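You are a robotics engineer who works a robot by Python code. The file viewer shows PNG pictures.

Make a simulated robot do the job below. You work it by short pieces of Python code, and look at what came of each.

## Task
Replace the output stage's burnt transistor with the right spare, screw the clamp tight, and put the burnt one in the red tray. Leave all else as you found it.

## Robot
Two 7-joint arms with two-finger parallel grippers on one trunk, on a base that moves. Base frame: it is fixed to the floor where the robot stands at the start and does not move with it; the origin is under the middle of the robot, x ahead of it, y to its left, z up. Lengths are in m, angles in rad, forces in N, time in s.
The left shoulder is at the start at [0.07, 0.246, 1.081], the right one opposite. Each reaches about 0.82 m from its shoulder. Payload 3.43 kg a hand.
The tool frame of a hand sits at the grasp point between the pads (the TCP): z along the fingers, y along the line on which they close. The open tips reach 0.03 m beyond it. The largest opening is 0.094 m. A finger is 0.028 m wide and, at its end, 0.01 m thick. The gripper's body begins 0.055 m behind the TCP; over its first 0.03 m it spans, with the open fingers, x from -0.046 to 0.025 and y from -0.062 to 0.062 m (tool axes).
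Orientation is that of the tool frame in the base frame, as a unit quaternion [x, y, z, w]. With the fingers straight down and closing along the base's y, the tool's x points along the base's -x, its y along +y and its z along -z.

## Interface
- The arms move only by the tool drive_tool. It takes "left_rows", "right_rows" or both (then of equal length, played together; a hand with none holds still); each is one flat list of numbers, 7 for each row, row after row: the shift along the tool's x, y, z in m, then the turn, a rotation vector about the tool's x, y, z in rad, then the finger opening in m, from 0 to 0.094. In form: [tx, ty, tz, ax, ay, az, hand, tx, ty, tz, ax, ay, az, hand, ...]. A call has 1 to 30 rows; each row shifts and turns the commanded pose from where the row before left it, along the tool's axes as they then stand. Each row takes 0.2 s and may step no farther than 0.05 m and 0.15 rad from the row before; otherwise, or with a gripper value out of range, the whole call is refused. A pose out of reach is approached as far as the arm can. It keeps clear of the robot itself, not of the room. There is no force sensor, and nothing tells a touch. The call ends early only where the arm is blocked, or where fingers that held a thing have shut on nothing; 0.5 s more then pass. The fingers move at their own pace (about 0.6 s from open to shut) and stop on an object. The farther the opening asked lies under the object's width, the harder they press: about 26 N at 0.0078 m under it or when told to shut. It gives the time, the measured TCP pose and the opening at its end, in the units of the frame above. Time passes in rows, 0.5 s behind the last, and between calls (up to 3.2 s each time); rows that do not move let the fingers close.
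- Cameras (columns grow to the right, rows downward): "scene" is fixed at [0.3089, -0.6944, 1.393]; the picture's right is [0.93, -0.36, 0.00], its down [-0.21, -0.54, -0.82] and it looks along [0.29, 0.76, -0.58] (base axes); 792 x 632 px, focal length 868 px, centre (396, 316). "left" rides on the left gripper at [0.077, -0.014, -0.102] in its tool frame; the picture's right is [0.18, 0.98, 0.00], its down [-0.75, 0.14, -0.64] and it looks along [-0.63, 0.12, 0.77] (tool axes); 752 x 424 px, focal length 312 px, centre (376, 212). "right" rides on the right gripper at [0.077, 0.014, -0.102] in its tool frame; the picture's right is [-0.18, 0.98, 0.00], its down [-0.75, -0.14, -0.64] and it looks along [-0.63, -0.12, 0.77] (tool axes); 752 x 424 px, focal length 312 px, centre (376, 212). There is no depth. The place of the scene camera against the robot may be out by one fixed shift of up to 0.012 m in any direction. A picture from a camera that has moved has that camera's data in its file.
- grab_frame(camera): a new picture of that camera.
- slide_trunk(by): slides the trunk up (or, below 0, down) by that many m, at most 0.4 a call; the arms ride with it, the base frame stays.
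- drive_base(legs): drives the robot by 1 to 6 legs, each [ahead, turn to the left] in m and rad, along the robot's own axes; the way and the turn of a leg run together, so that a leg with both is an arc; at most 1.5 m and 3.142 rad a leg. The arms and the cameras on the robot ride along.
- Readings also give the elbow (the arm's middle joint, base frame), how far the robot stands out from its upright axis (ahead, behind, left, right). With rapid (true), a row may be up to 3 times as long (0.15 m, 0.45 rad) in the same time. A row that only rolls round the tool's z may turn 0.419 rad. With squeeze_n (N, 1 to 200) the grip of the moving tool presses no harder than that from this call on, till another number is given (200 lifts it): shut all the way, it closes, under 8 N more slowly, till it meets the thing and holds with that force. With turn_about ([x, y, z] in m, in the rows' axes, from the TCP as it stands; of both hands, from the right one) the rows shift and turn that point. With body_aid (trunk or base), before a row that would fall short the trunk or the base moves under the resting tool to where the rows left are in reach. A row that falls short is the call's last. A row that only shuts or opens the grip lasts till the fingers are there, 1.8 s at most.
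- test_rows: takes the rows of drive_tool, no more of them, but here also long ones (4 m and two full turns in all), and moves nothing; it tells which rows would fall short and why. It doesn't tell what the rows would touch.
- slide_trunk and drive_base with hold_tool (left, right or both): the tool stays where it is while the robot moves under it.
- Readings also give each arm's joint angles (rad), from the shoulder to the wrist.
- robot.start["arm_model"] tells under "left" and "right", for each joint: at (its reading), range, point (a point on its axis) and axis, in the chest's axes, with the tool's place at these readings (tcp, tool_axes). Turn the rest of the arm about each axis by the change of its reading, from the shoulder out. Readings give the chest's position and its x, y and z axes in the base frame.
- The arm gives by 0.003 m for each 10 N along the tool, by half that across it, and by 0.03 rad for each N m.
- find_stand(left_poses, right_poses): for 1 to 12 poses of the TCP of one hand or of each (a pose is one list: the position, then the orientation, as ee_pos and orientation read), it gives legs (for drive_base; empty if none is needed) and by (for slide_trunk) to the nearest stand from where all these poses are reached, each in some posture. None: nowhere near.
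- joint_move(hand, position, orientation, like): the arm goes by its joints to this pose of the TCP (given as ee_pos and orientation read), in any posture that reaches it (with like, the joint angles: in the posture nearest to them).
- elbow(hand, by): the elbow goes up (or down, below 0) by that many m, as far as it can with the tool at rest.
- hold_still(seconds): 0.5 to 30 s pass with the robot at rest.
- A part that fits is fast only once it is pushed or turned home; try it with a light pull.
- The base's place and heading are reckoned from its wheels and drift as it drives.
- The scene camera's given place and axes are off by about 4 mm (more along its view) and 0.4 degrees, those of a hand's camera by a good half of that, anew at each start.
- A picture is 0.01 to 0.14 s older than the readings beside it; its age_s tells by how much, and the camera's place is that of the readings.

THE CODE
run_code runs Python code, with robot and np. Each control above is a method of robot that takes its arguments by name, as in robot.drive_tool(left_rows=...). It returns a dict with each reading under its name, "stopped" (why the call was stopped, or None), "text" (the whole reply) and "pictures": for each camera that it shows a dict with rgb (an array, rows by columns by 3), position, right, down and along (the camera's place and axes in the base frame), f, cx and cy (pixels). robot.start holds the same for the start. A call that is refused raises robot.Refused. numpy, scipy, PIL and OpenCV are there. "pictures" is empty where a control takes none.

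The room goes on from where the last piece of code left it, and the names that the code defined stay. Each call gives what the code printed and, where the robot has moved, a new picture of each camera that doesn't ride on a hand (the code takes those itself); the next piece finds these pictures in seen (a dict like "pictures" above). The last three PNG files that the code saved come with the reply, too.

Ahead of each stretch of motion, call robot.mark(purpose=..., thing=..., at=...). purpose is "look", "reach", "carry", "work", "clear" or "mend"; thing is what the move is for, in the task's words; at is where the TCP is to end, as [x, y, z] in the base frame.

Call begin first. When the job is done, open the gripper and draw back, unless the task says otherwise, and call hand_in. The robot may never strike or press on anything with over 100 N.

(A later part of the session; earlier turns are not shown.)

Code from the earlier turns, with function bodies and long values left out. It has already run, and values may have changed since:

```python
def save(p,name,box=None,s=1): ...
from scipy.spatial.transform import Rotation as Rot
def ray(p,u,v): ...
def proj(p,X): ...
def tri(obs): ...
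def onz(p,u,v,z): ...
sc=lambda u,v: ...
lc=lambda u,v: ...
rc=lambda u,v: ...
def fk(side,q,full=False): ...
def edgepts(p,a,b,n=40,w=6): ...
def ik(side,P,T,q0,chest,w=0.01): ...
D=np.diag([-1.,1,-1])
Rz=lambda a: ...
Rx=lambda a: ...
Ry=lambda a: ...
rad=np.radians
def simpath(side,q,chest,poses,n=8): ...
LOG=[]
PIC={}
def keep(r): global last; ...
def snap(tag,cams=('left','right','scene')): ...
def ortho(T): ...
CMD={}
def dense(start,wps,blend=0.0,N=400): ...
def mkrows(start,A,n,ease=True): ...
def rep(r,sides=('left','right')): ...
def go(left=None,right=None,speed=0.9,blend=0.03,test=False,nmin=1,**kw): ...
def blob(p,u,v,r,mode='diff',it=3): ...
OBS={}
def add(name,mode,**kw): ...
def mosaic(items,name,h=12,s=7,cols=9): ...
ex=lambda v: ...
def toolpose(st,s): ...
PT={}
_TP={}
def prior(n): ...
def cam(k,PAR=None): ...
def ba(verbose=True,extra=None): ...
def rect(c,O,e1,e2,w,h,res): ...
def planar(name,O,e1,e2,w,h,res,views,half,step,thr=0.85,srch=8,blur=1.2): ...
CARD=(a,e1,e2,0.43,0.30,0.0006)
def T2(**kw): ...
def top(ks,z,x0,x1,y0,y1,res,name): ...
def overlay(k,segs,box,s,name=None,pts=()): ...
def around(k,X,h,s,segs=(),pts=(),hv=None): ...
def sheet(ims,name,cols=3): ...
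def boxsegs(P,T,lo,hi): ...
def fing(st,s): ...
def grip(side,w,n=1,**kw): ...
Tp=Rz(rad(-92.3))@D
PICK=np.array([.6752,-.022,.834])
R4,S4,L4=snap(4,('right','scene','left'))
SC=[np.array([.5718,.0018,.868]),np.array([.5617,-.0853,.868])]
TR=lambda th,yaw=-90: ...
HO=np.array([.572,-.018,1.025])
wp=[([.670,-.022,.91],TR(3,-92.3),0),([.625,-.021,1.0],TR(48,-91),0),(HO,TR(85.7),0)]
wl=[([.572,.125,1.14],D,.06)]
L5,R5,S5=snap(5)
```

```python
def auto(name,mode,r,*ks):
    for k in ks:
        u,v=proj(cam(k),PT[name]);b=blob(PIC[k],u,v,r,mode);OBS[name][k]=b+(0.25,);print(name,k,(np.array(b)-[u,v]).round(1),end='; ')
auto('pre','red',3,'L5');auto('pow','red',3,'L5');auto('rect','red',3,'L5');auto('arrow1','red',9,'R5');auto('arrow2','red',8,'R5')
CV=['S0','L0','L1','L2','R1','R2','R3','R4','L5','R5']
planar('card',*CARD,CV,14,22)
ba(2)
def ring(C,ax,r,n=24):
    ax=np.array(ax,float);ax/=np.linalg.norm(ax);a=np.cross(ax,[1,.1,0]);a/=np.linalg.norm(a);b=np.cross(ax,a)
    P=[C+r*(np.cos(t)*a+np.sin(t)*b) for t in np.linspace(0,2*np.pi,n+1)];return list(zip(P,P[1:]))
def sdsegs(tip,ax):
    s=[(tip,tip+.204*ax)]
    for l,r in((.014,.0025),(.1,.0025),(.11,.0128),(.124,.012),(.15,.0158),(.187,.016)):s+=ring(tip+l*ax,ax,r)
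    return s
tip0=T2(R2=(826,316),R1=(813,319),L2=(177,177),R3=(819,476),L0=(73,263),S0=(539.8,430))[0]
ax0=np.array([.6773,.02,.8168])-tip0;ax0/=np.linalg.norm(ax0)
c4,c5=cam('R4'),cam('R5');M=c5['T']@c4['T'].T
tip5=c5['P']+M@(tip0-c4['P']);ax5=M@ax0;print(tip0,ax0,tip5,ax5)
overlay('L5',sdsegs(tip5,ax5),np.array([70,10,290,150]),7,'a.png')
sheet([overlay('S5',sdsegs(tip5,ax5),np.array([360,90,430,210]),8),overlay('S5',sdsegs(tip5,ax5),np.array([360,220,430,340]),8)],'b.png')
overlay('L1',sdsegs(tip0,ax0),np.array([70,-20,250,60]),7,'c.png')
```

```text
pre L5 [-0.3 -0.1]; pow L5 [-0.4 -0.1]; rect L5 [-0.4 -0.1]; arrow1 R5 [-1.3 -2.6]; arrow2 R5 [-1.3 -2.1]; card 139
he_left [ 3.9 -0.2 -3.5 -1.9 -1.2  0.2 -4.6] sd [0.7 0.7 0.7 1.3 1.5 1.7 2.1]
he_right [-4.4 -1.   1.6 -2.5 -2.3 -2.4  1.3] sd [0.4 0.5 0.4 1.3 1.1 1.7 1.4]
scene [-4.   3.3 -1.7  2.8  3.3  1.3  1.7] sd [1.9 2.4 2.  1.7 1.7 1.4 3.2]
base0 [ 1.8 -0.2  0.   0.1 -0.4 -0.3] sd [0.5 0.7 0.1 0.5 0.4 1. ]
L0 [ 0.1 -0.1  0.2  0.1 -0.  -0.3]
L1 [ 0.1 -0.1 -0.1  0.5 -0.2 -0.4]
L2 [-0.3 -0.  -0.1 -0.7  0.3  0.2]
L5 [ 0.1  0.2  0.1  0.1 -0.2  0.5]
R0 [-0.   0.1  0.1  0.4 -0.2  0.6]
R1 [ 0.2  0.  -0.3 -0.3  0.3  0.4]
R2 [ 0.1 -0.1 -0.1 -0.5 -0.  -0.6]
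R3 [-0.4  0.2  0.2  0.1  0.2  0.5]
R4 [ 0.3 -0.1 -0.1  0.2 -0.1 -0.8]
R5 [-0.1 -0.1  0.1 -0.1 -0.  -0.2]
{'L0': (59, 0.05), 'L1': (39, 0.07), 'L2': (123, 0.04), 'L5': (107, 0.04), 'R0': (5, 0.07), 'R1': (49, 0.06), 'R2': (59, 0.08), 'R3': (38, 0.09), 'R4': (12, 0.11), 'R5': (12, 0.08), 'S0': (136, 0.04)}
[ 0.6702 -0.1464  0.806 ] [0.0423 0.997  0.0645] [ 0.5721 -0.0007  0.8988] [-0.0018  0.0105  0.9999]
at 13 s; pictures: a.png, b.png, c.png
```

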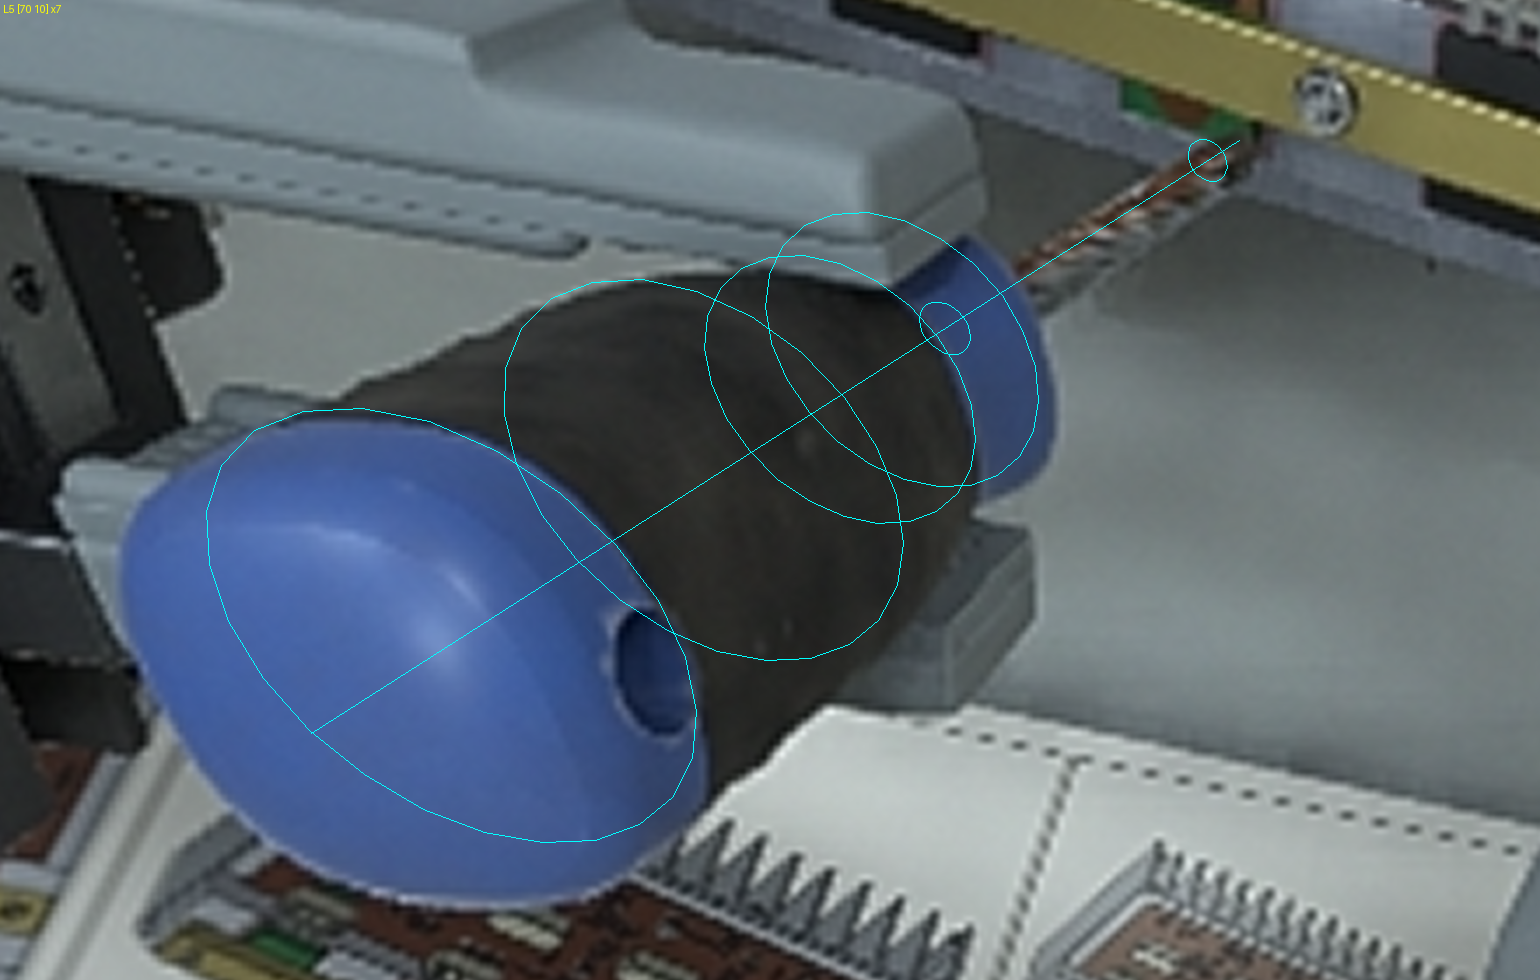

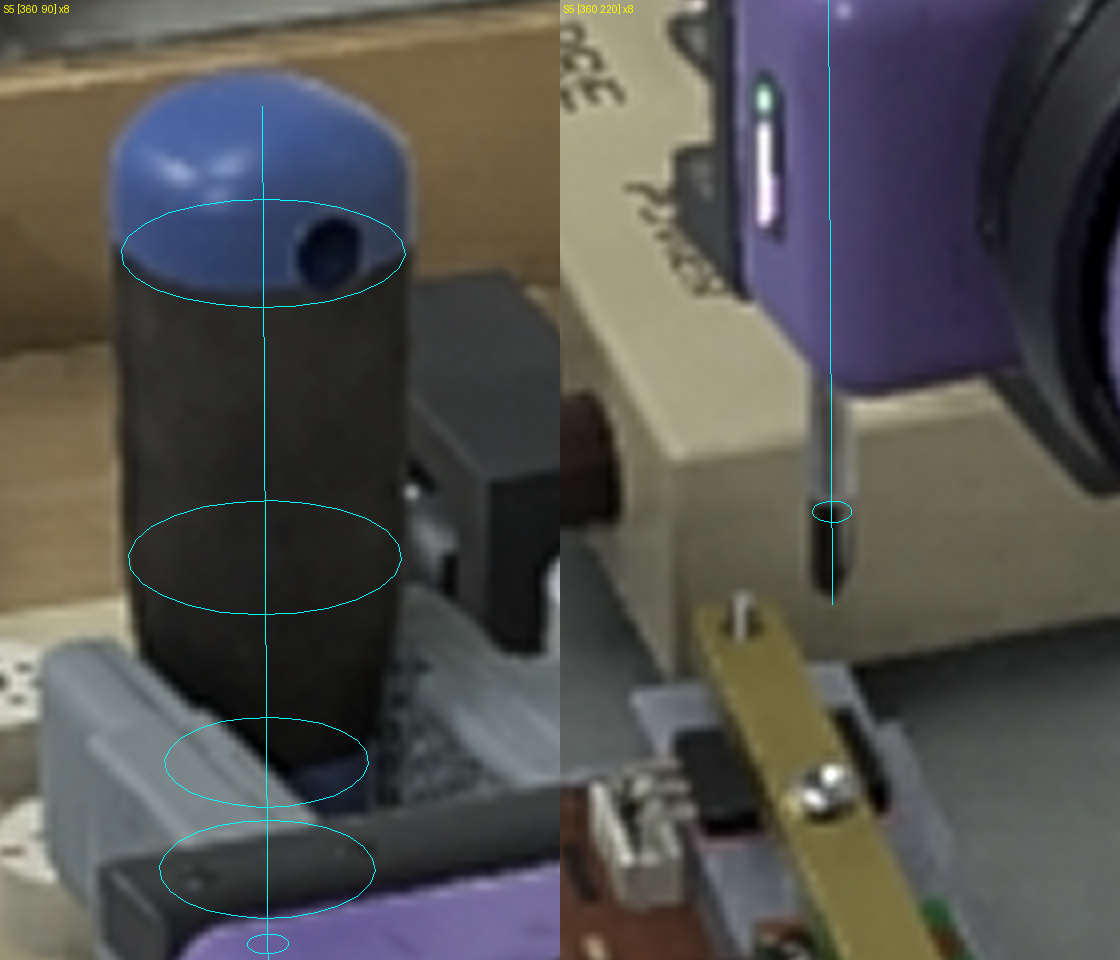

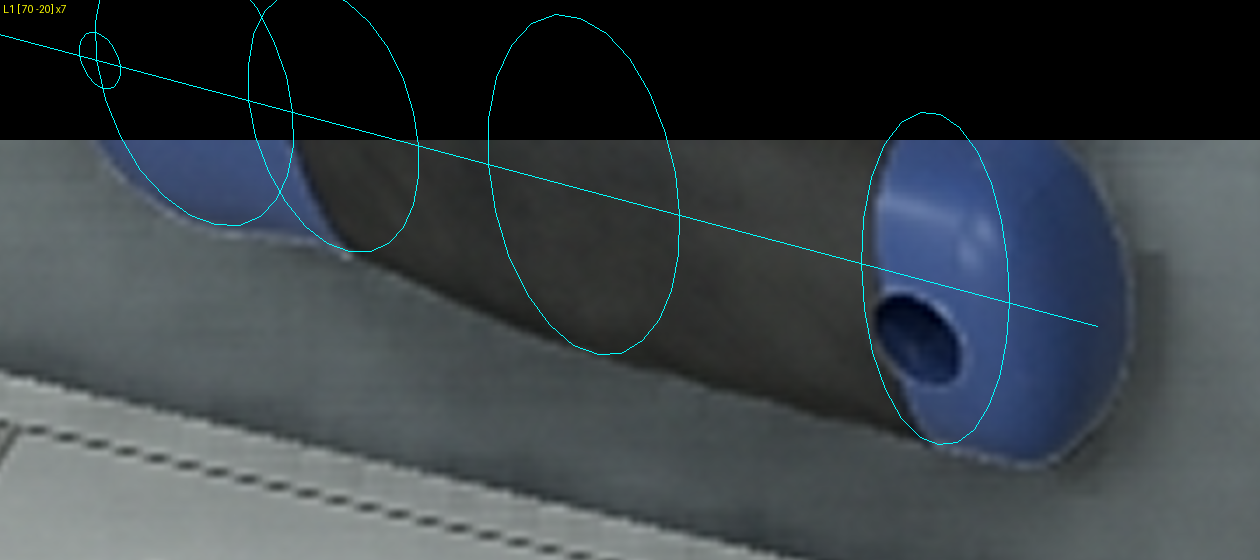

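```python
robot.mark(purpose='reach',thing='screwdriver',at=[.572,.002,1.076])
go(left=[([.572,.07,1.152],D,.058),([.572,.002,1.15],D,.056),([.572,.002,1.115],D,.054)],blend=.012,speed=.6)
L6,R6,S6=snap(6)
overlay('L6',sdsegs(tip5,ax5),np.array([270,20,490,270]),5,'a.png')
save(L6,'b.png',s=2)
```

```text
t 14.5 stopped None chest [0.1418, -0.0008, 1.0806] [-0.661, 0.179]
  left cmd [0.572 0.002 1.115] ee-cmd [-1.1  1.2 -0.2] fk-cmd [ 0.1  0.5 -0.3] rot [-0.1 -2.9  2.7] w 0.0551 q [2.662, 0.145, 0.939, 1.553, 0.044, -1.698, 1.456]
at 14 s; pictures: scene, a.png, b.png
```

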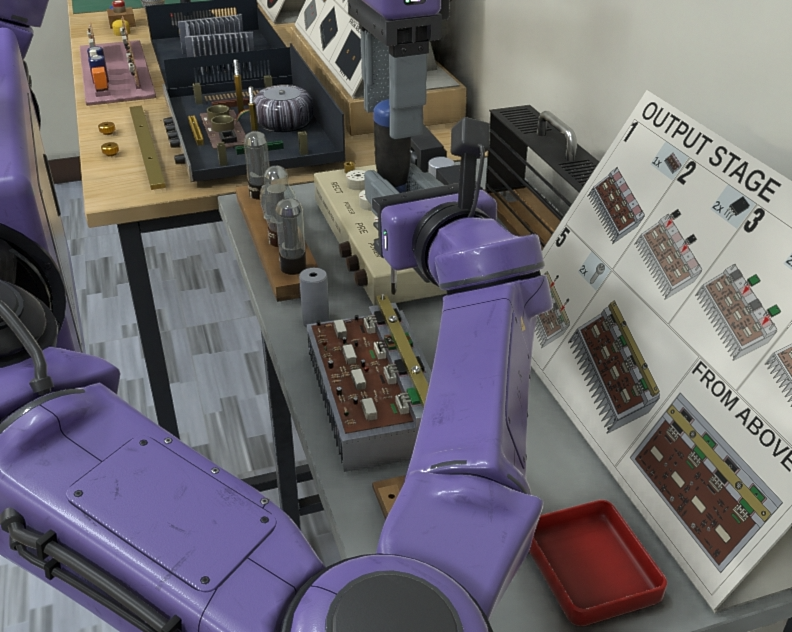

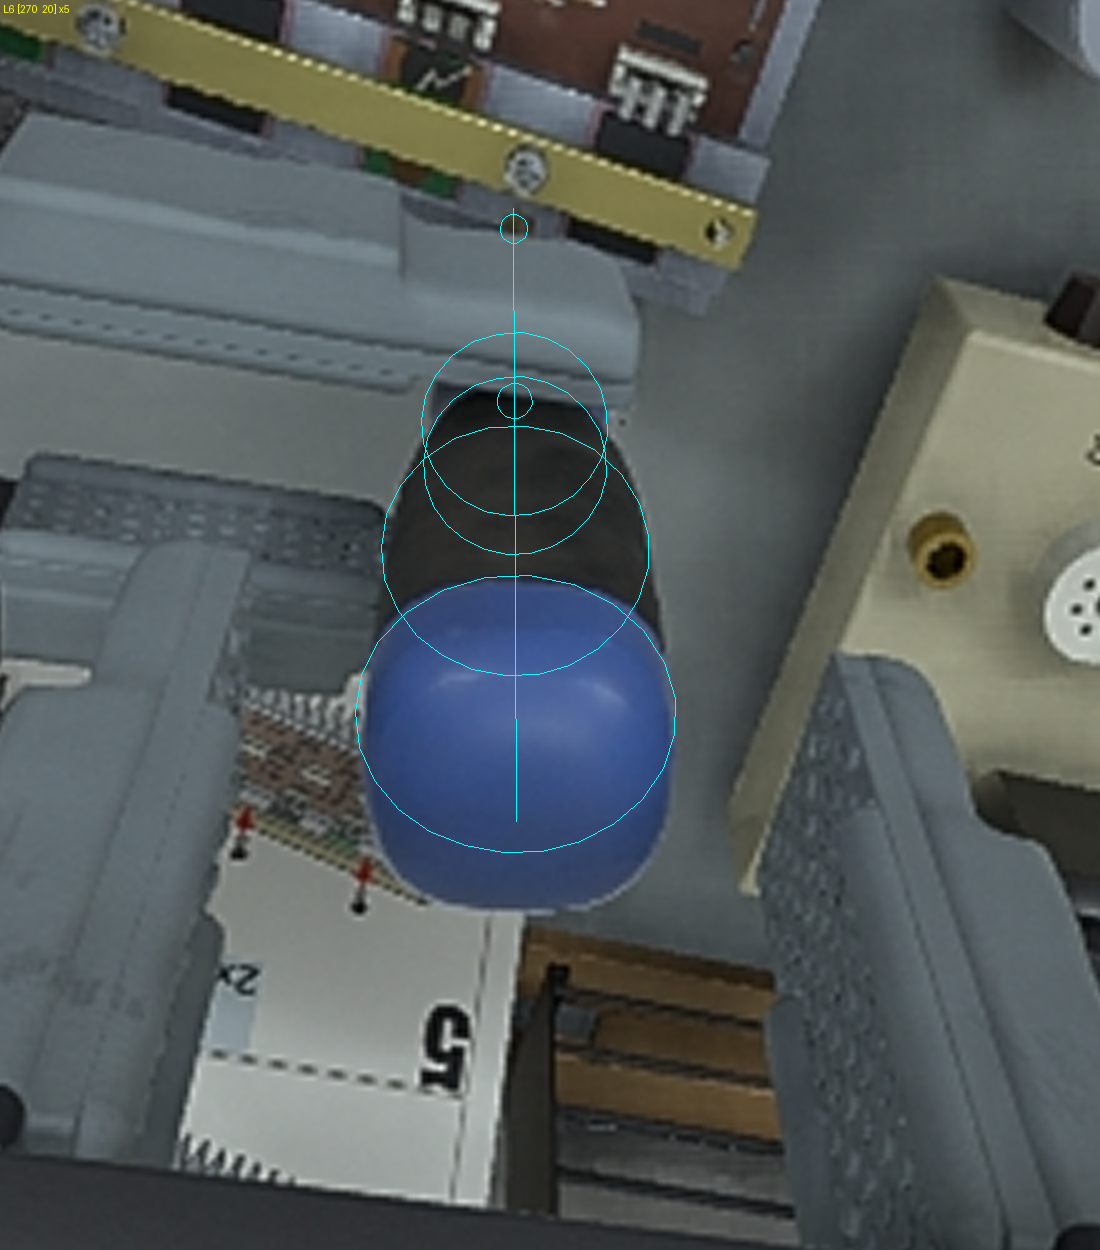

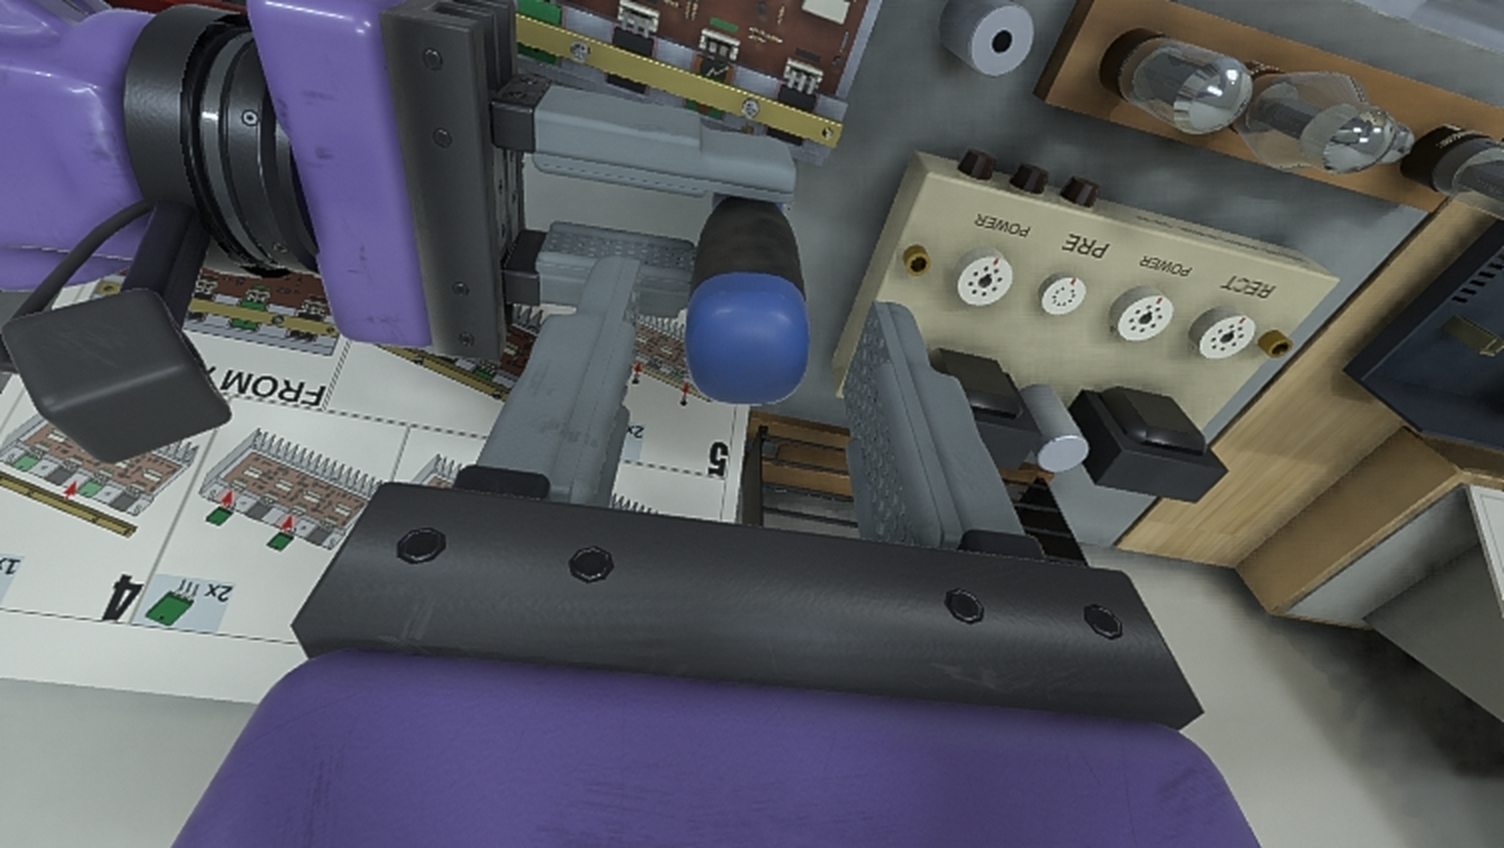

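```python
TLh=Rx(-0.008)@D
HL=np.array([.5717,.0012,1.075])
go(left=[(HL,TLh,.046)],speed=.45)
grip('left',0.0)
L7,R7,S7=snap(7)
rep(last)
save(L7,'a.png',box=(226,0,526,290),s=4);save(R7,'b.png',box=(226,0,526,290),s=3)
```

```text
t 15.4 stopped None chest [0.1418, -0.0006, 1.0806] [-0.661, 0.179]
  left cmd [0.5717 0.0012 1.075 ] ee-cmd [-1.6 -0.5  0.1] fk-cmd [0.8 0.6 0. ] rot [-0.3  0.9  2.9] w 0.0459 q [2.63, 0.147, 0.913, 1.635, -0.037, -1.559, 1.417]
t 16.4 stopped None chest [0.142, -0.0006, 1.0806] [-0.661, 0.179]
  left cmd [0.5717 0.0012 1.075 ] ee-cmd [-0.3 -0.2 -1.1] fk-cmd [ 0.5  0.4 -1.3] rot [0.3 1.9 6.7] w 0.0307 q [2.63, 0.145, 0.911, 1.637, -0.037, -1.555, 1.419]
t 16.4 stopped None chest [0.142, -0.0006, 1.0806] [-0.661, 0.179]
  left cmd [0.5717 0.0012 1.075 ] ee-cmd [-0.3 -0.2 -1.1] fk-cmd [ 0.5  0.4 -1.3] rot [0.3 1.9 6.7] w 0.0307 q [2.63, 0.145, 0.911, 1.637, -0.037, -1.555, 1.419]
  right cmd [ 0.572 -0.018  1.025] ee-cmd [-0.1 -1.4 -0.7] fk-cmd [-0.1 -0.2 -1.3] rot [ 0.7  0.  -6.9] w 0.0286 q [1.265, 1.044, 1.773, 2.107, 2.634, 0.611, -1.553]
at 16 s; pictures: scene, a.png, b.png
```

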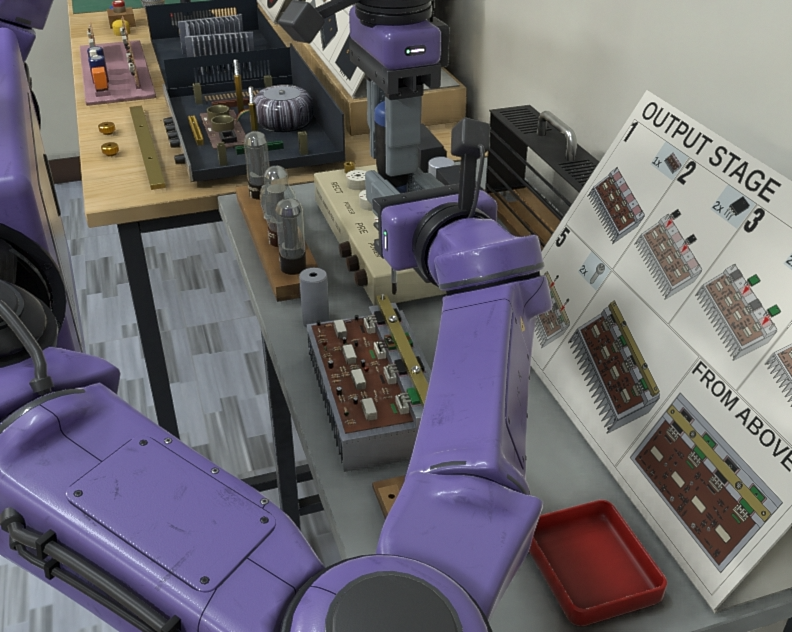

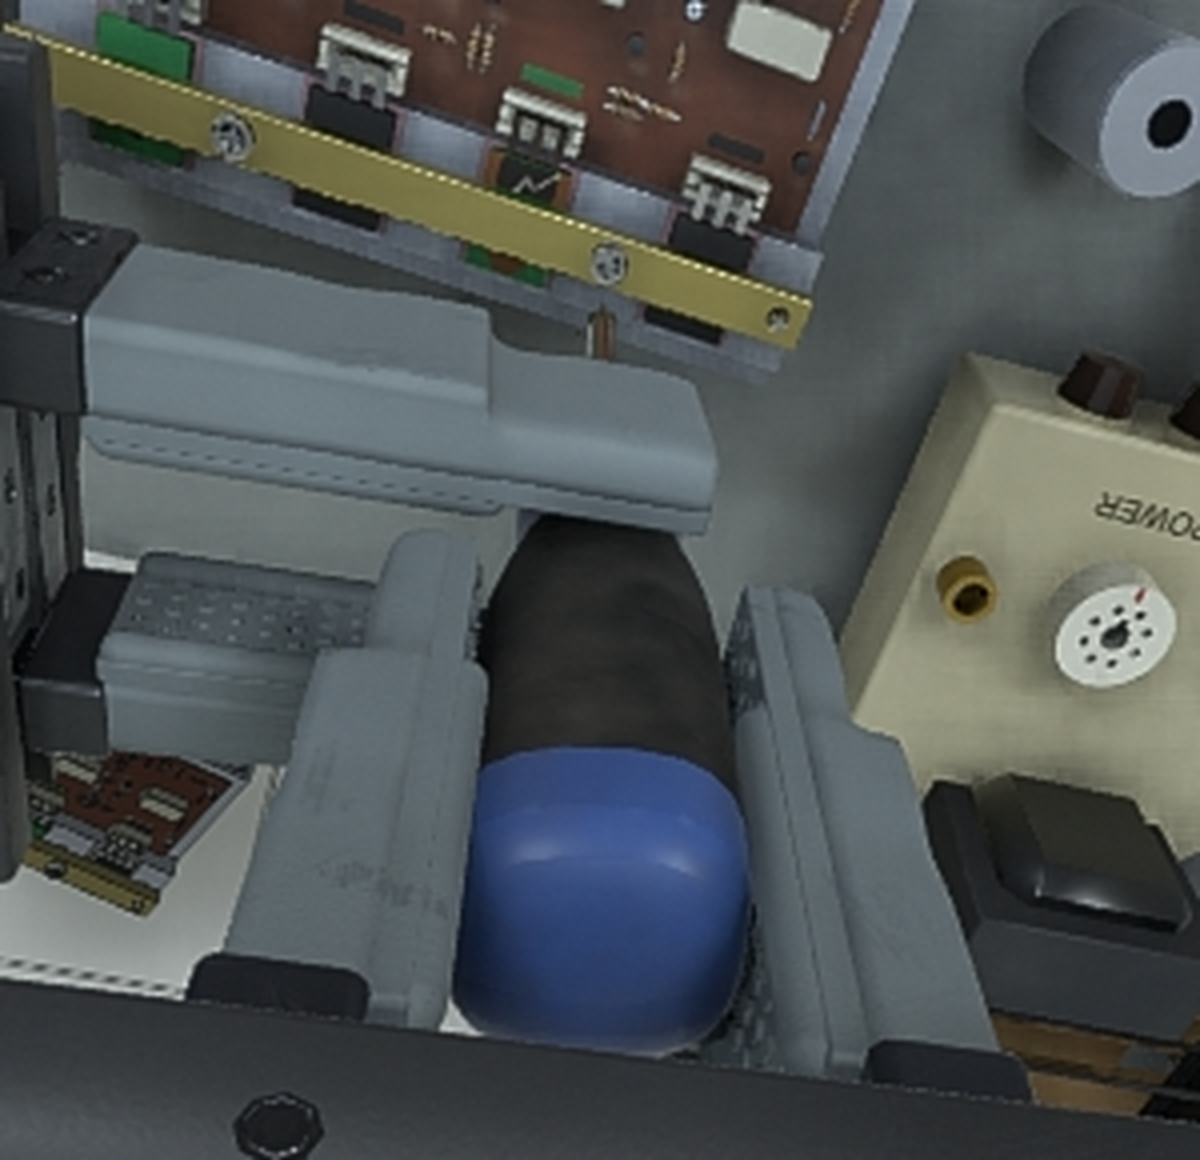

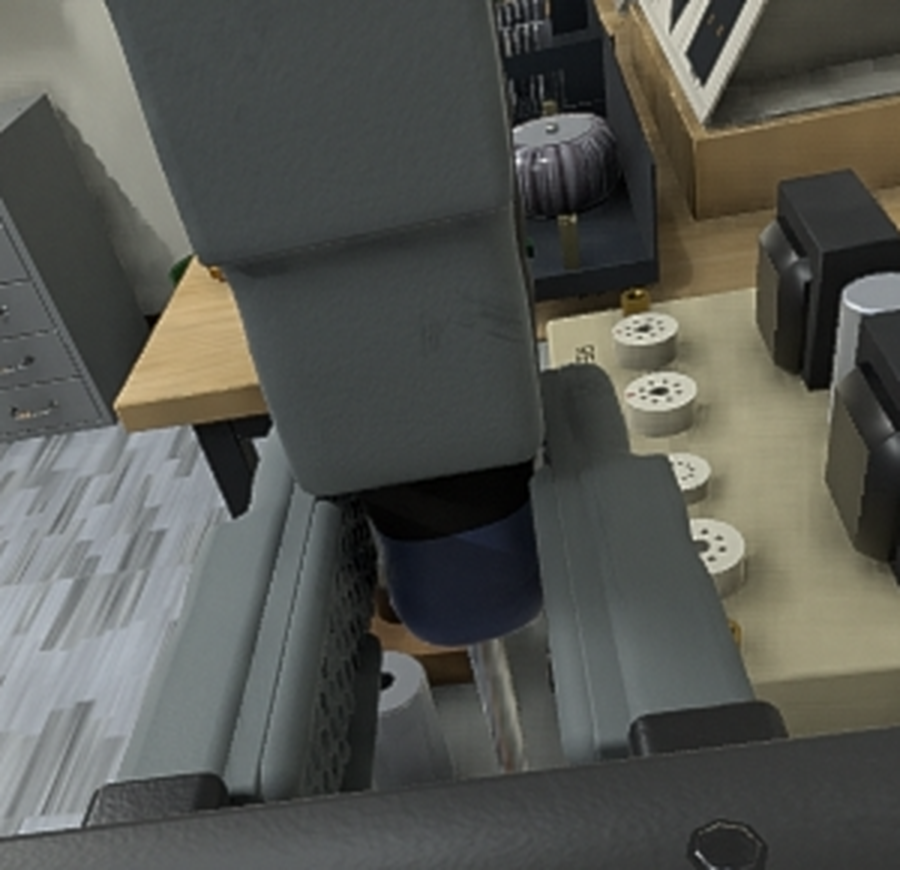

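```python
WAIT=np.array([.585,-.195,.99])
robot.mark(purpose='clear',thing='screwdriver',at=WAIT.tolist())
grip('right',0.05)
L8,R8,S8=snap(8)
rep(last)
for st in LOG:
    A=np.array(st['chest axes']).T;o=[]
    for s in('left','right'):
        p,t=fk(s,st[s+'_joint angles']);o+=[((st[s+'_ee_pos']-(A@p+st['chest position']))*1e3).round(1),(Rot.from_matrix(Rot.from_quat(st[s+'_orientation']).as_matrix()@(A@t).T).as_rotvec()*1e3).round(0)]
    print(st['time'],st['chest position'],(Rot.from_matrix(A).as_rotvec()*1e3).round(1),*o)
save(L8,'a.png',box=(226,0,526,290),s=4)
```

```text
t 17.0 stopped None chest [0.1419, -0.0006, 1.0806] [-0.661, 0.179]
  right cmd [ 0.572 -0.018  1.025] ee-cmd [-0.4 -1.2  0. ] fk-cmd [-0.6  0.5 -0.7] rot [1.3 2.1 1.3] w 0.0496 q [1.267, 1.04, 1.773, 2.103, 2.634, 0.621, -1.555]
t 17.0 stopped None chest [0.1419, -0.0006, 1.0806] [-0.661, 0.179]
  left cmd [0.5717 0.0012 1.075 ] ee-cmd [-0.7 -0.2 -1.4] fk-cmd [ 0.5  0.6 -1.3] rot [-0.1  3.  -2.3] w 0.0306 q [2.628, 0.147, 0.913, 1.637, -0.038, -1.557, 1.412]
  right cmd [ 0.572 -0.018  1.025] ee-cmd [-0.4 -1.2  0. ] fk-cmd [-0.6  0.5 -0.7] rot [1.3 2.1 1.3] w 0.0496 q [1.267, 1.04, 1.773, 2.103, 2.634, 0.621, -1.555]
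0.0 [-0.0, -0.0003, 1.0807] [0.1 0.1 0. ] [-0.1  1.  -0.7] [ 1.  1. -1.] [-0.3 -0.3 -1.3] [-1.  2.  1.]
1.7 [0.1446, -0.0011, 1.0803] [ 0.1  1.8 -0.5] [-0.1 -0.2  0.3] [ 1.  1. -1.] [-0.8  0.7 -0.1] [-1.  0. -0.]
4.0 [0.1432, -0.0003, 1.0804] [-0.1  0.3 -0.5] [-1.2 -1.3  0.1] [-0.  1.  0.] [-0.7 -0.7 -0.3] [0. 0. 1.]
6.2 [0.143, -0.0003, 1.0807] [-0.1  0.1 -0.5] [-1.1 -1.4  0.6] [ 0. -2. -1.] [-1.2  0.5  0.4] [-1. -1.  2.]
7.8 [0.1429, -0.0003, 1.0807] [-0.1  0.1 -0.5] [-1.  -1.3  0.6] [ 0. -2. -1.] [-1.3 -0.1  0.1] [ 1.  0. -0.]
9.0 [0.1431, -0.0003, 1.0807] [-0.1  0.3 -0.5] [-1.  -1.3  0.5] [ 0. -0. -1.] [-0.6 -1.3  0.3] [ 1. -1. -1.]
12.5 [0.142, -0.0004, 1.0804] [-0.   0.2 -0.5] [ 0.7 -0.4 -0.9] [2. 1. 3.] [ 0.3 -0.4  0.1] [-1.  0. -1.]
14.5 [0.1418, -0.0008, 1.0806] [ 0.3  0.1 -0.5] [0.3 1.4 0.1] [2. 1. 2.] [ 1.3 -0.8  0.3] [ 1. -1.  1.]
15.4 [0.1418, -0.0006, 1.0806] [ 0.2  0.  -0.5] [-1.  -0.8  0.1] [ 2.  1. -0.] [ 1.3 -0.9  0.4] [ 1. -1.  1.]
16.4 [0.142, -0.0006, 1.0806] [ 0.1  0.2 -0.5] [ 0.4 -0.3  0.2] [ 2. -0. -0.] [ 1.2 -0.8  0.6] [-2. -0.  1.]
17.0 [0.1419, -0.0006, 1.0806] [ 0.1  0.2 -0.5] [ 0.1 -0.4 -0.1] [ 0.  1. -1.] [ 1.5 -1.2  0.8] [-0. -2. -1.]
at 17 s; pictures: scene, a.png
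```

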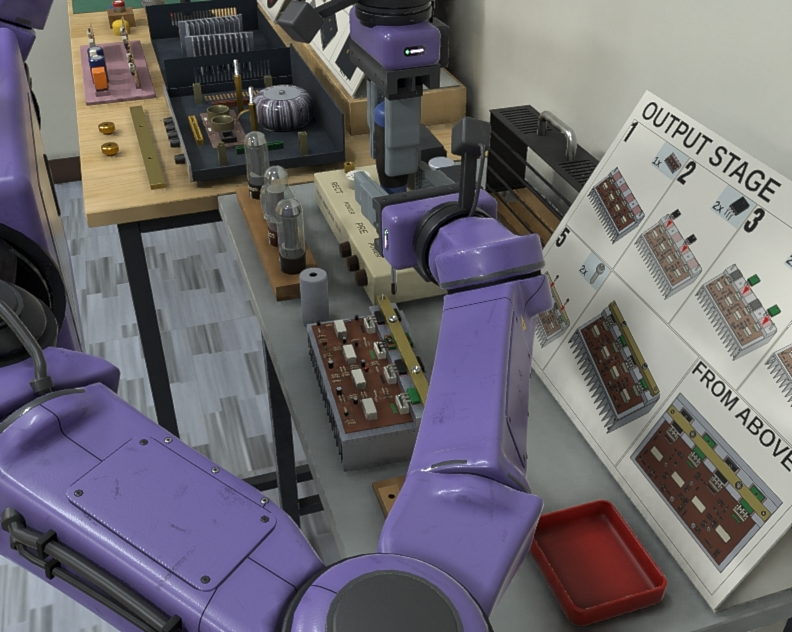

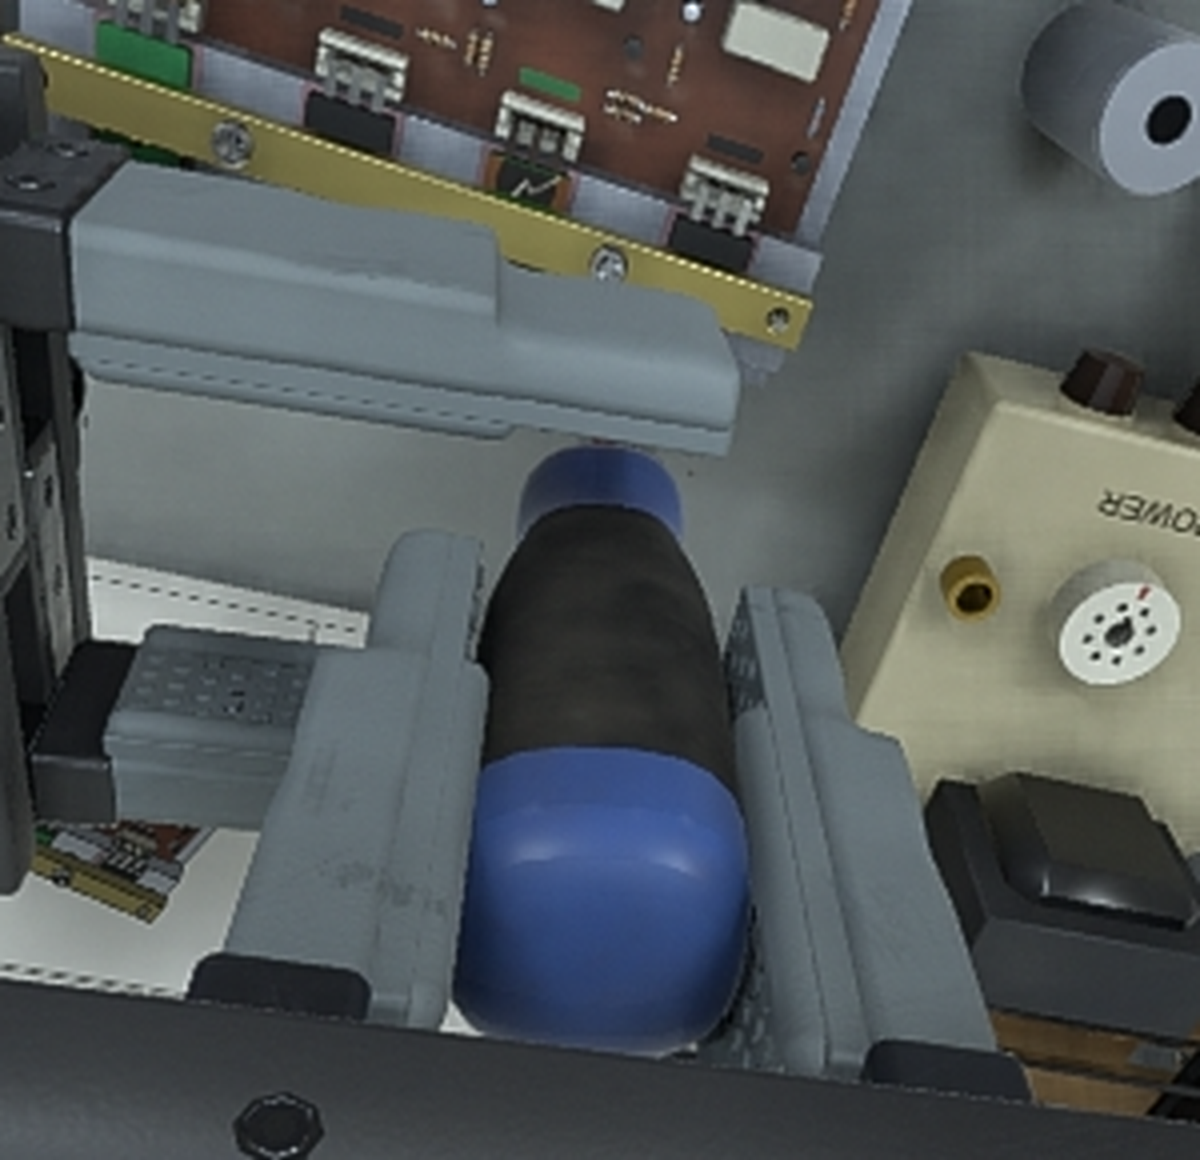

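```python
def toolpose(st,s):
    P,T=fk(s,st[s+'_joint angles']);A=ortho(np.array(st['chest axes']).T)
    return A@P+st['chest position'],A@T
_TP.clear()
def rep(r,sides=('left','right')):
    print('t',r['time'],'stopped',r['stopped'],'chest',r['chest position'],(Rot.from_matrix(np.array(r['chest axes']).T).as_rotvec()*1e3).round(1))
    for s in sides:
        p,t=toolpose(r,s)
        print(' ',s,'cmd',CMD[s][0],'ee-cmd',((np.array(r[s+'_ee_pos'])-CMD[s][0])*1e3).round(1),'fk-cmd',((p-CMD[s][0])*1e3).round(1),'rot',(Rot.from_matrix(t@CMD[s][1].T).as_rotvec()*1e3).round(1),'w',r[s+'_width'],'q',r[s+'_joint angles'])
def apply(st,rows,about=None):
    p,t=st[0].copy(),st[1].copy();a=np.zeros(3) if about is None else np.array(about)
    for r in np.array(rows).reshape(-1,7):
        c=p+t@a+t@r[:3];t=t@ex(r[3:6]);p=c-t@a
    return [p,t,float(r[6])]
def raw(left=None,right=None,quiet=False,**kw):
    a={s+'_rows':[float(v) for v in np.ravel(w)] for s,w in(('left',left),('right',right)) if w is not None}
    r=keep(robot.drive_tool(**a,**kw))
    for k,v in a.items():CMD[k[:-5]]=apply(CMD[k[:-5]],v,kw.get('turn_about'))
    if r['stopped']:print(r['text'])
    if not quiet:rep(r,[k[:-5] for k in a])
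    return r
def torow(st,P,T,w):return list(st[1].T@(P-st[0]))+list(Rot.from_matrix(st[1].T@T).as_rotvec())+[w]
lr=[[0]*7,torow(CMD['left'],CMD['left'][0],D,0)]+[[0,0,0,0,0,4.2/11,0]]*11
A,_=dense(CMD['right'],[(HO+[0,-.06,0],TR(85.7),.055),(WAIT,TR(70),.06)])
rr,_=mkrows(CMD['right'],A,7);rr=rr+[0,0,0,0,0,0,.06]*6
print(robot.test_rows(left_rows=[float(v) for v in np.ravel(lr)],right_rows=rr)['text'])
raw(lr,rr)
L9,R9,S9=snap(9)
save(L9,'a.png',s=2);save(R9,'b.png',s=2)
```

```text
every row is in reach
t 20.2 stopped None chest [0.1418, -0.0007, 1.0793] [ 0.3  0.2 -0.5]
  left cmd [0.5717 0.0012 1.075 ] ee-cmd [-0.9  1.  -1.7] fk-cmd [-0.9  0.3 -1.2] rot [ 0.5 -2.8  0.4] w 0.0306 q [1.768, 0.302, 1.878, 1.635, -0.384, -2.475, -1.833]
  right cmd [ 0.585 -0.195  0.99 ] ee-cmd [-1.1 -1.6 -0.7] fk-cmd [-1.4 -0.1 -0.7] rot [ 1.4 -1.6 -4.3] w 0.0595 q [1.258, 1.41, 1.833, 1.983, 2.351, 1.208, -1.714]
at 20 s; pictures: scene, a.png, b.png
```

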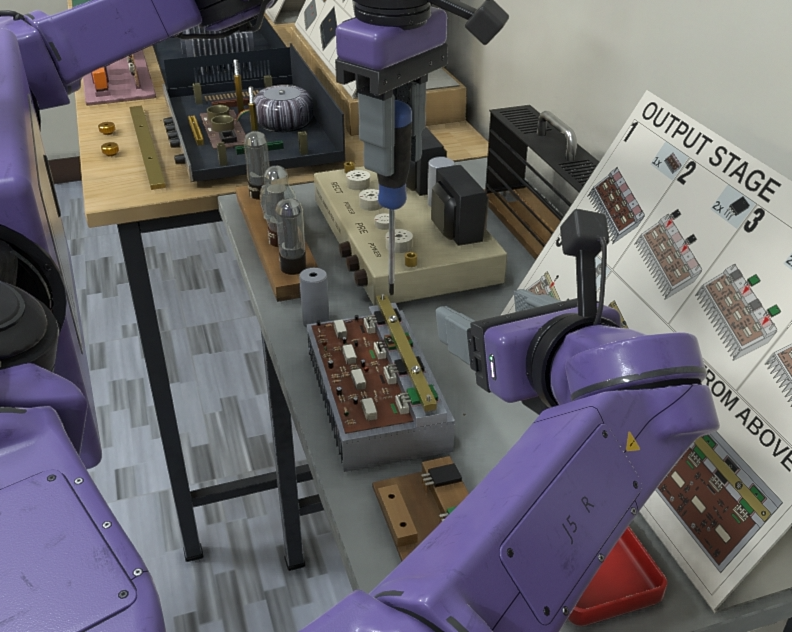

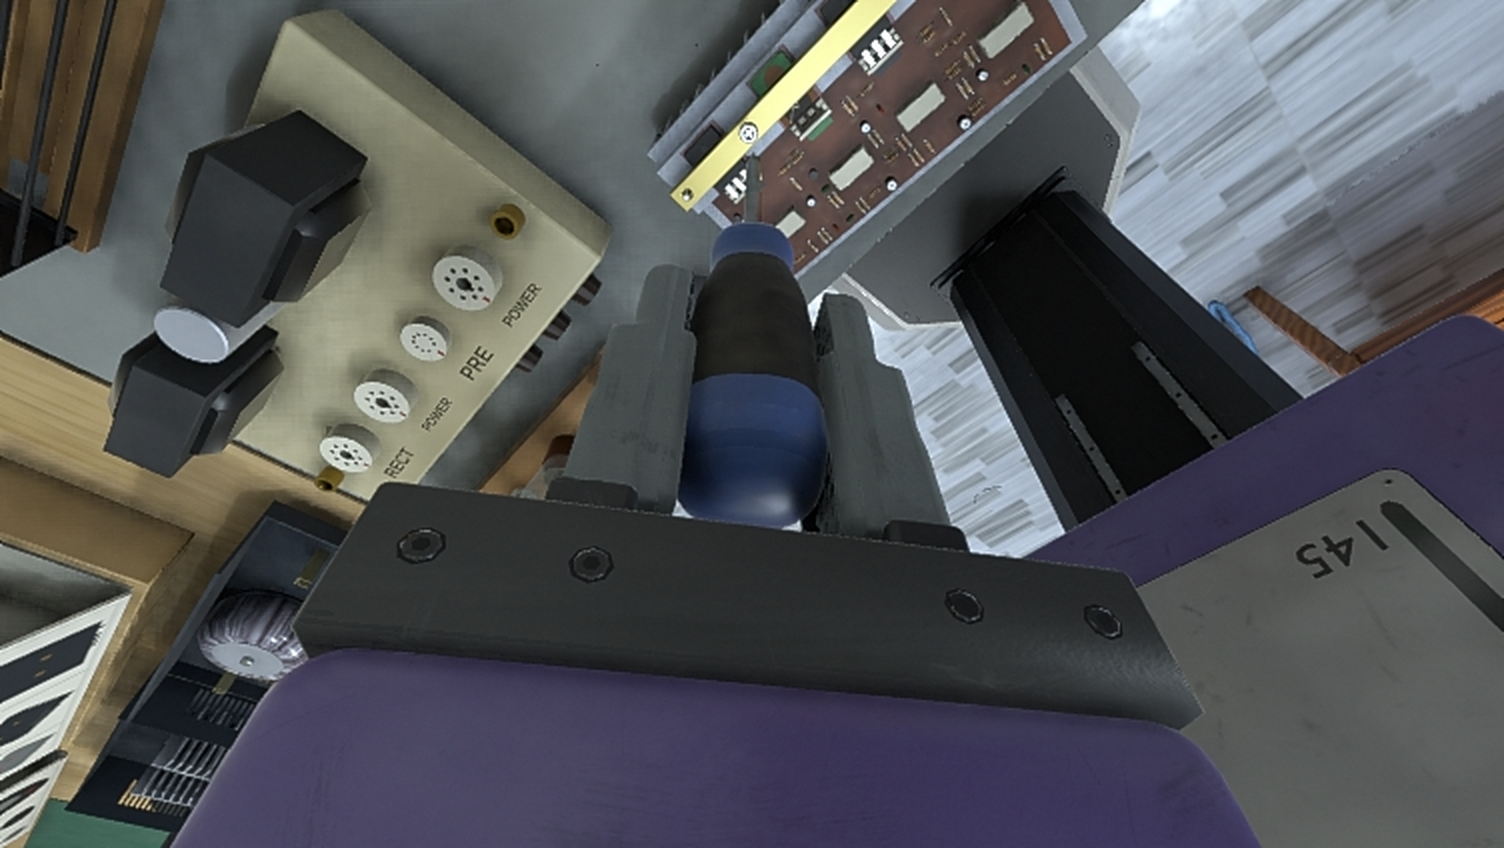

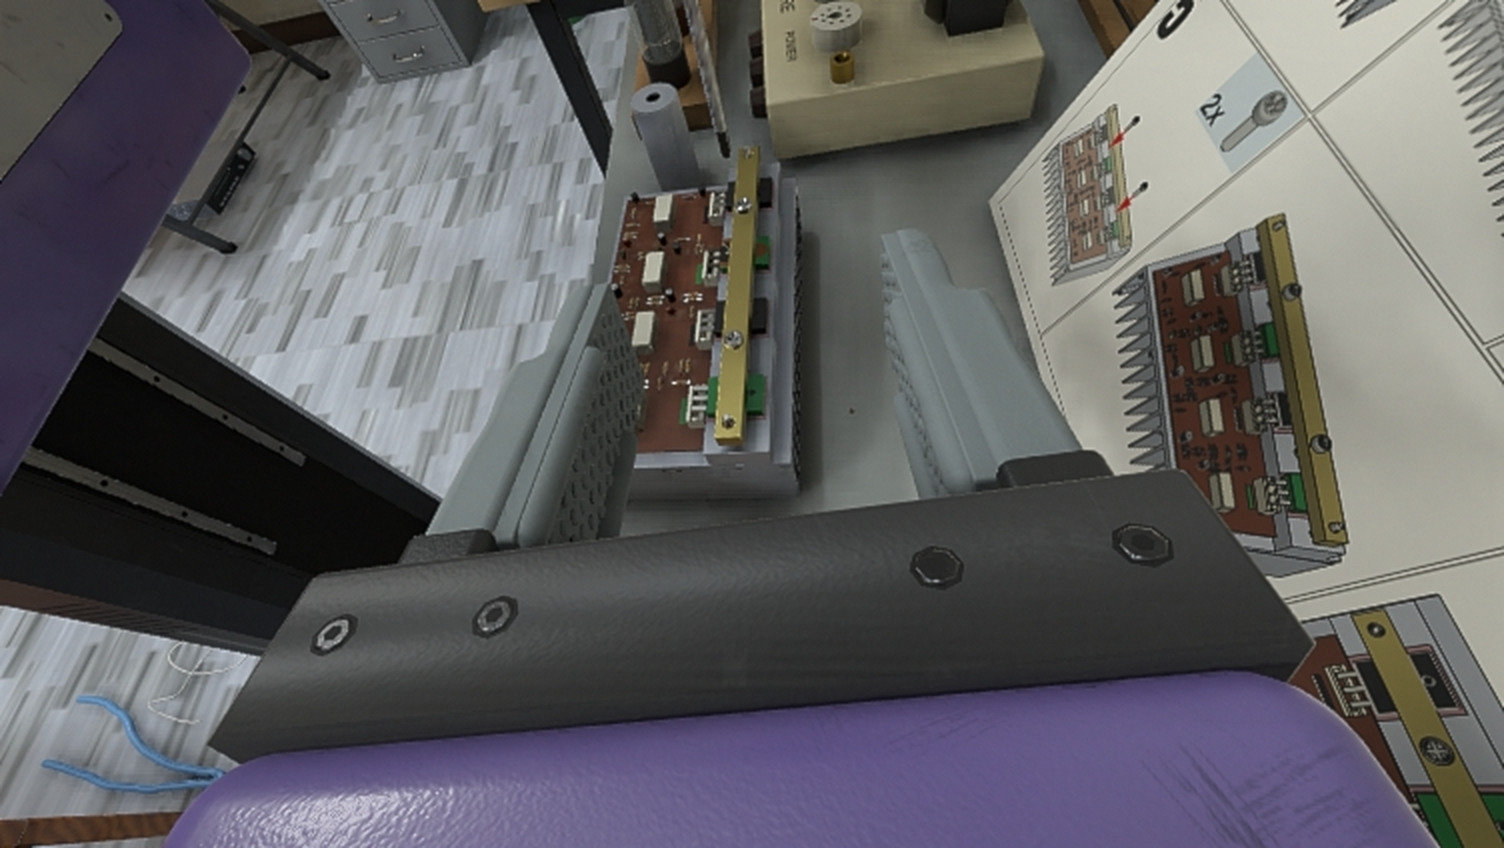

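```python
ba(0)
auto('pre','red',3,'L6','L7','L9');auto('pow','red',3,'L6','L7','L9');auto('rect','red',3,'L6','L7');auto('stand','dark',8,'L6','L7');auto('stand','dark',5,'R9');auto('sp1','dark',3,'R9');auto('sp2','dark',2.5,'L9')
def addz(name,mode,k,u,v,r,z):
    b=blob(PIC[k],u,v,r,mode);OBS[name]={k:b+(.3,)};PT[name]=onz(cam(k),*b,z)
addz('gl1','green','L0',104,17.3,14,.8385);auto('gl1','green',10,'L7','R1');auto('gl1','green',8,'L6','L9');auto('gl1','green',7,'S0','R9')
CV+=['L6','R9'];planar('card',*CARD,CV,14,22);ba(2)
print(PT['gl1'],PT['sp1'],PT['sp2'])
SC[0]=T2(R4=(62,522),R3=(334,306),L0=(253,157),L2=(359,63),R1=(1143,140),S0=(393.2,318.6))[0]
SC[1]=T2(R2=(675,119),R1=(934,156),R0=(933,406),S0=(415.8,368.8))[0];print(SC)
TIP=np.array([0,0,.175])
def scsegs(X):return ring(X,[0,0,1],.0036)+ring(X-[0,0,.004],[0,0,1],.0044)
def tipw(k):
    if k[0]=='L':c=cam(k);return c['P']+c['T']@TIP
    P,T=toolpose(PIC[k]['state'],'left');return P+T@TIP
sheet([around(k,SC[0]+[0,0,.018],20,10,scsegs(SC[0]),[tipw(k)],hv=28) for k in('L7','S7','S8','L9','S9','R9')],'a.png')
sheet([around(k,SC[0],h,150/h,scsegs(SC[0])) for k,h in(('R4',30),('R3',18),('L0',12),('R1',10),('L2',10),('L6',8),('L7',8),('L8',8),('L9',8),('R9',8))]+[around(k,SC[1],h,150/h,scsegs(SC[1])) for k,h in(('R2',12),('R1',10),('L6',8),('L7',8),('R9',8))],'b.png',5)
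```

```text
pre L6 [-0.2 -0.7]; pre L7 [ 0.2 -1. ]; pre L9 [1.  1.2]; pow L6 [-0.4 -0.7]; pow L7 [ 0. -1.]; pow L9 [0.8 0.8]; rect L6 [-0.2 -0.5]; rect L7 [ 0.4 -0.9]; stand L6 [-0.5 -0.6]; stand L7 [ 0.4 -1. ]; stand R9 [-1.3  0.6]; sp1 R9 [-1.6  0.2]; sp2 L9 [0.5 1.2]; gl1 L7 [ 4.1 -0.6]; gl1 R1 [ 7.2 -2. ]; gl1 L6 [ 3.  -0.5]; gl1 L9 [-0.9  5.7]; gl1 S0 [-2.3 -5.7]; gl1 R9 [-2.6 -4.9]; card 197
he_left [ 5.   0.2 -4.7 -3.6 -2.   3.   0.4] sd [0.5 0.4 0.6 1.1 0.9 1.1 1.5]
he_right [-3.9 -0.8  2.1 -1.8 -1.4  0.1 -0.9] sd [0.3 0.3 0.3 1.  0.8 1.  1. ]
scene [-5.8  4.5 -4.8  5.1  5.1  2.2 -0.5] sd [1.3 1.8 1.4 1.  1.1 1.1 2.6]
base0 [ 1.6 -0.2 -0.  -0.   0.2 -0.5] sd [0.5 0.7 0.1 0.5 0.4 0.9]
L0 [-0.1 -0.1 -0.1  0.1  0.2 -0.4]
L1 [-0.4  0.3  0.2  0.7  0.2 -0.1]
L2 [-0.3 -0.2 -0.2 -0.7  0.6  0.5]
L5 [ 0.4 -0.  -0.   0.1 -0.9  1.2]
L6 [ 0.1  0.3 -0.1  0.5  0.3  0. ]
L7 [ 0.2 -0.1  0.1  0.1 -0.5 -0.4]
L9 [ 0.3  0.2  0.1  0.4 -0.7 -1. ]
R0 [ 0.1  0.  -0.  -0.1 -0.2  0.2]
R1 [-0.1  0.4  0.1  0.1 -0.2  0.7]
R2 [-0.1 -0.6 -0.3 -0.3  0.3 -0.9]
R3 [-0.8  0.1 -0.1  0.4  0.5 -0.1]
R4 [-0.  -0.1 -0.2  0.6  0.1 -0.9]
R5 [ 0.1  0.1  0.1  0.  -0.3  0.2]
R9 [ 0.7 -0.5  0.4 -0.7 -1.1 -0.9]
{'L0': (67, 0.05), 'L1': (44, 0.05), 'L2': (130, 0.05), 'L5': (155, 0.04), 'L6': (86, 0.06), 'L7': (5, 0.11), 'L9': (4, 0.21), 'R0': (5, 0.06), 'R1': (59, 0.07), 'R2': (61, 0.08), 'R3': (36, 0.13), 'R4': (12, 0.09), 'R5': (12, 0.06), 'R9': (75, 0.06), 'S0': (188, 0.04)}
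[ 0.542  -0.0173  0.8435] [ 0.6126 -0.0926  0.7998] [0.6446 0.0428 0.8002]
[array([0.5714, 0.0029, 0.8683]), array([ 0.5612, -0.0848,  0.8679])]
at 20 s; pictures: a.png, b.png
```

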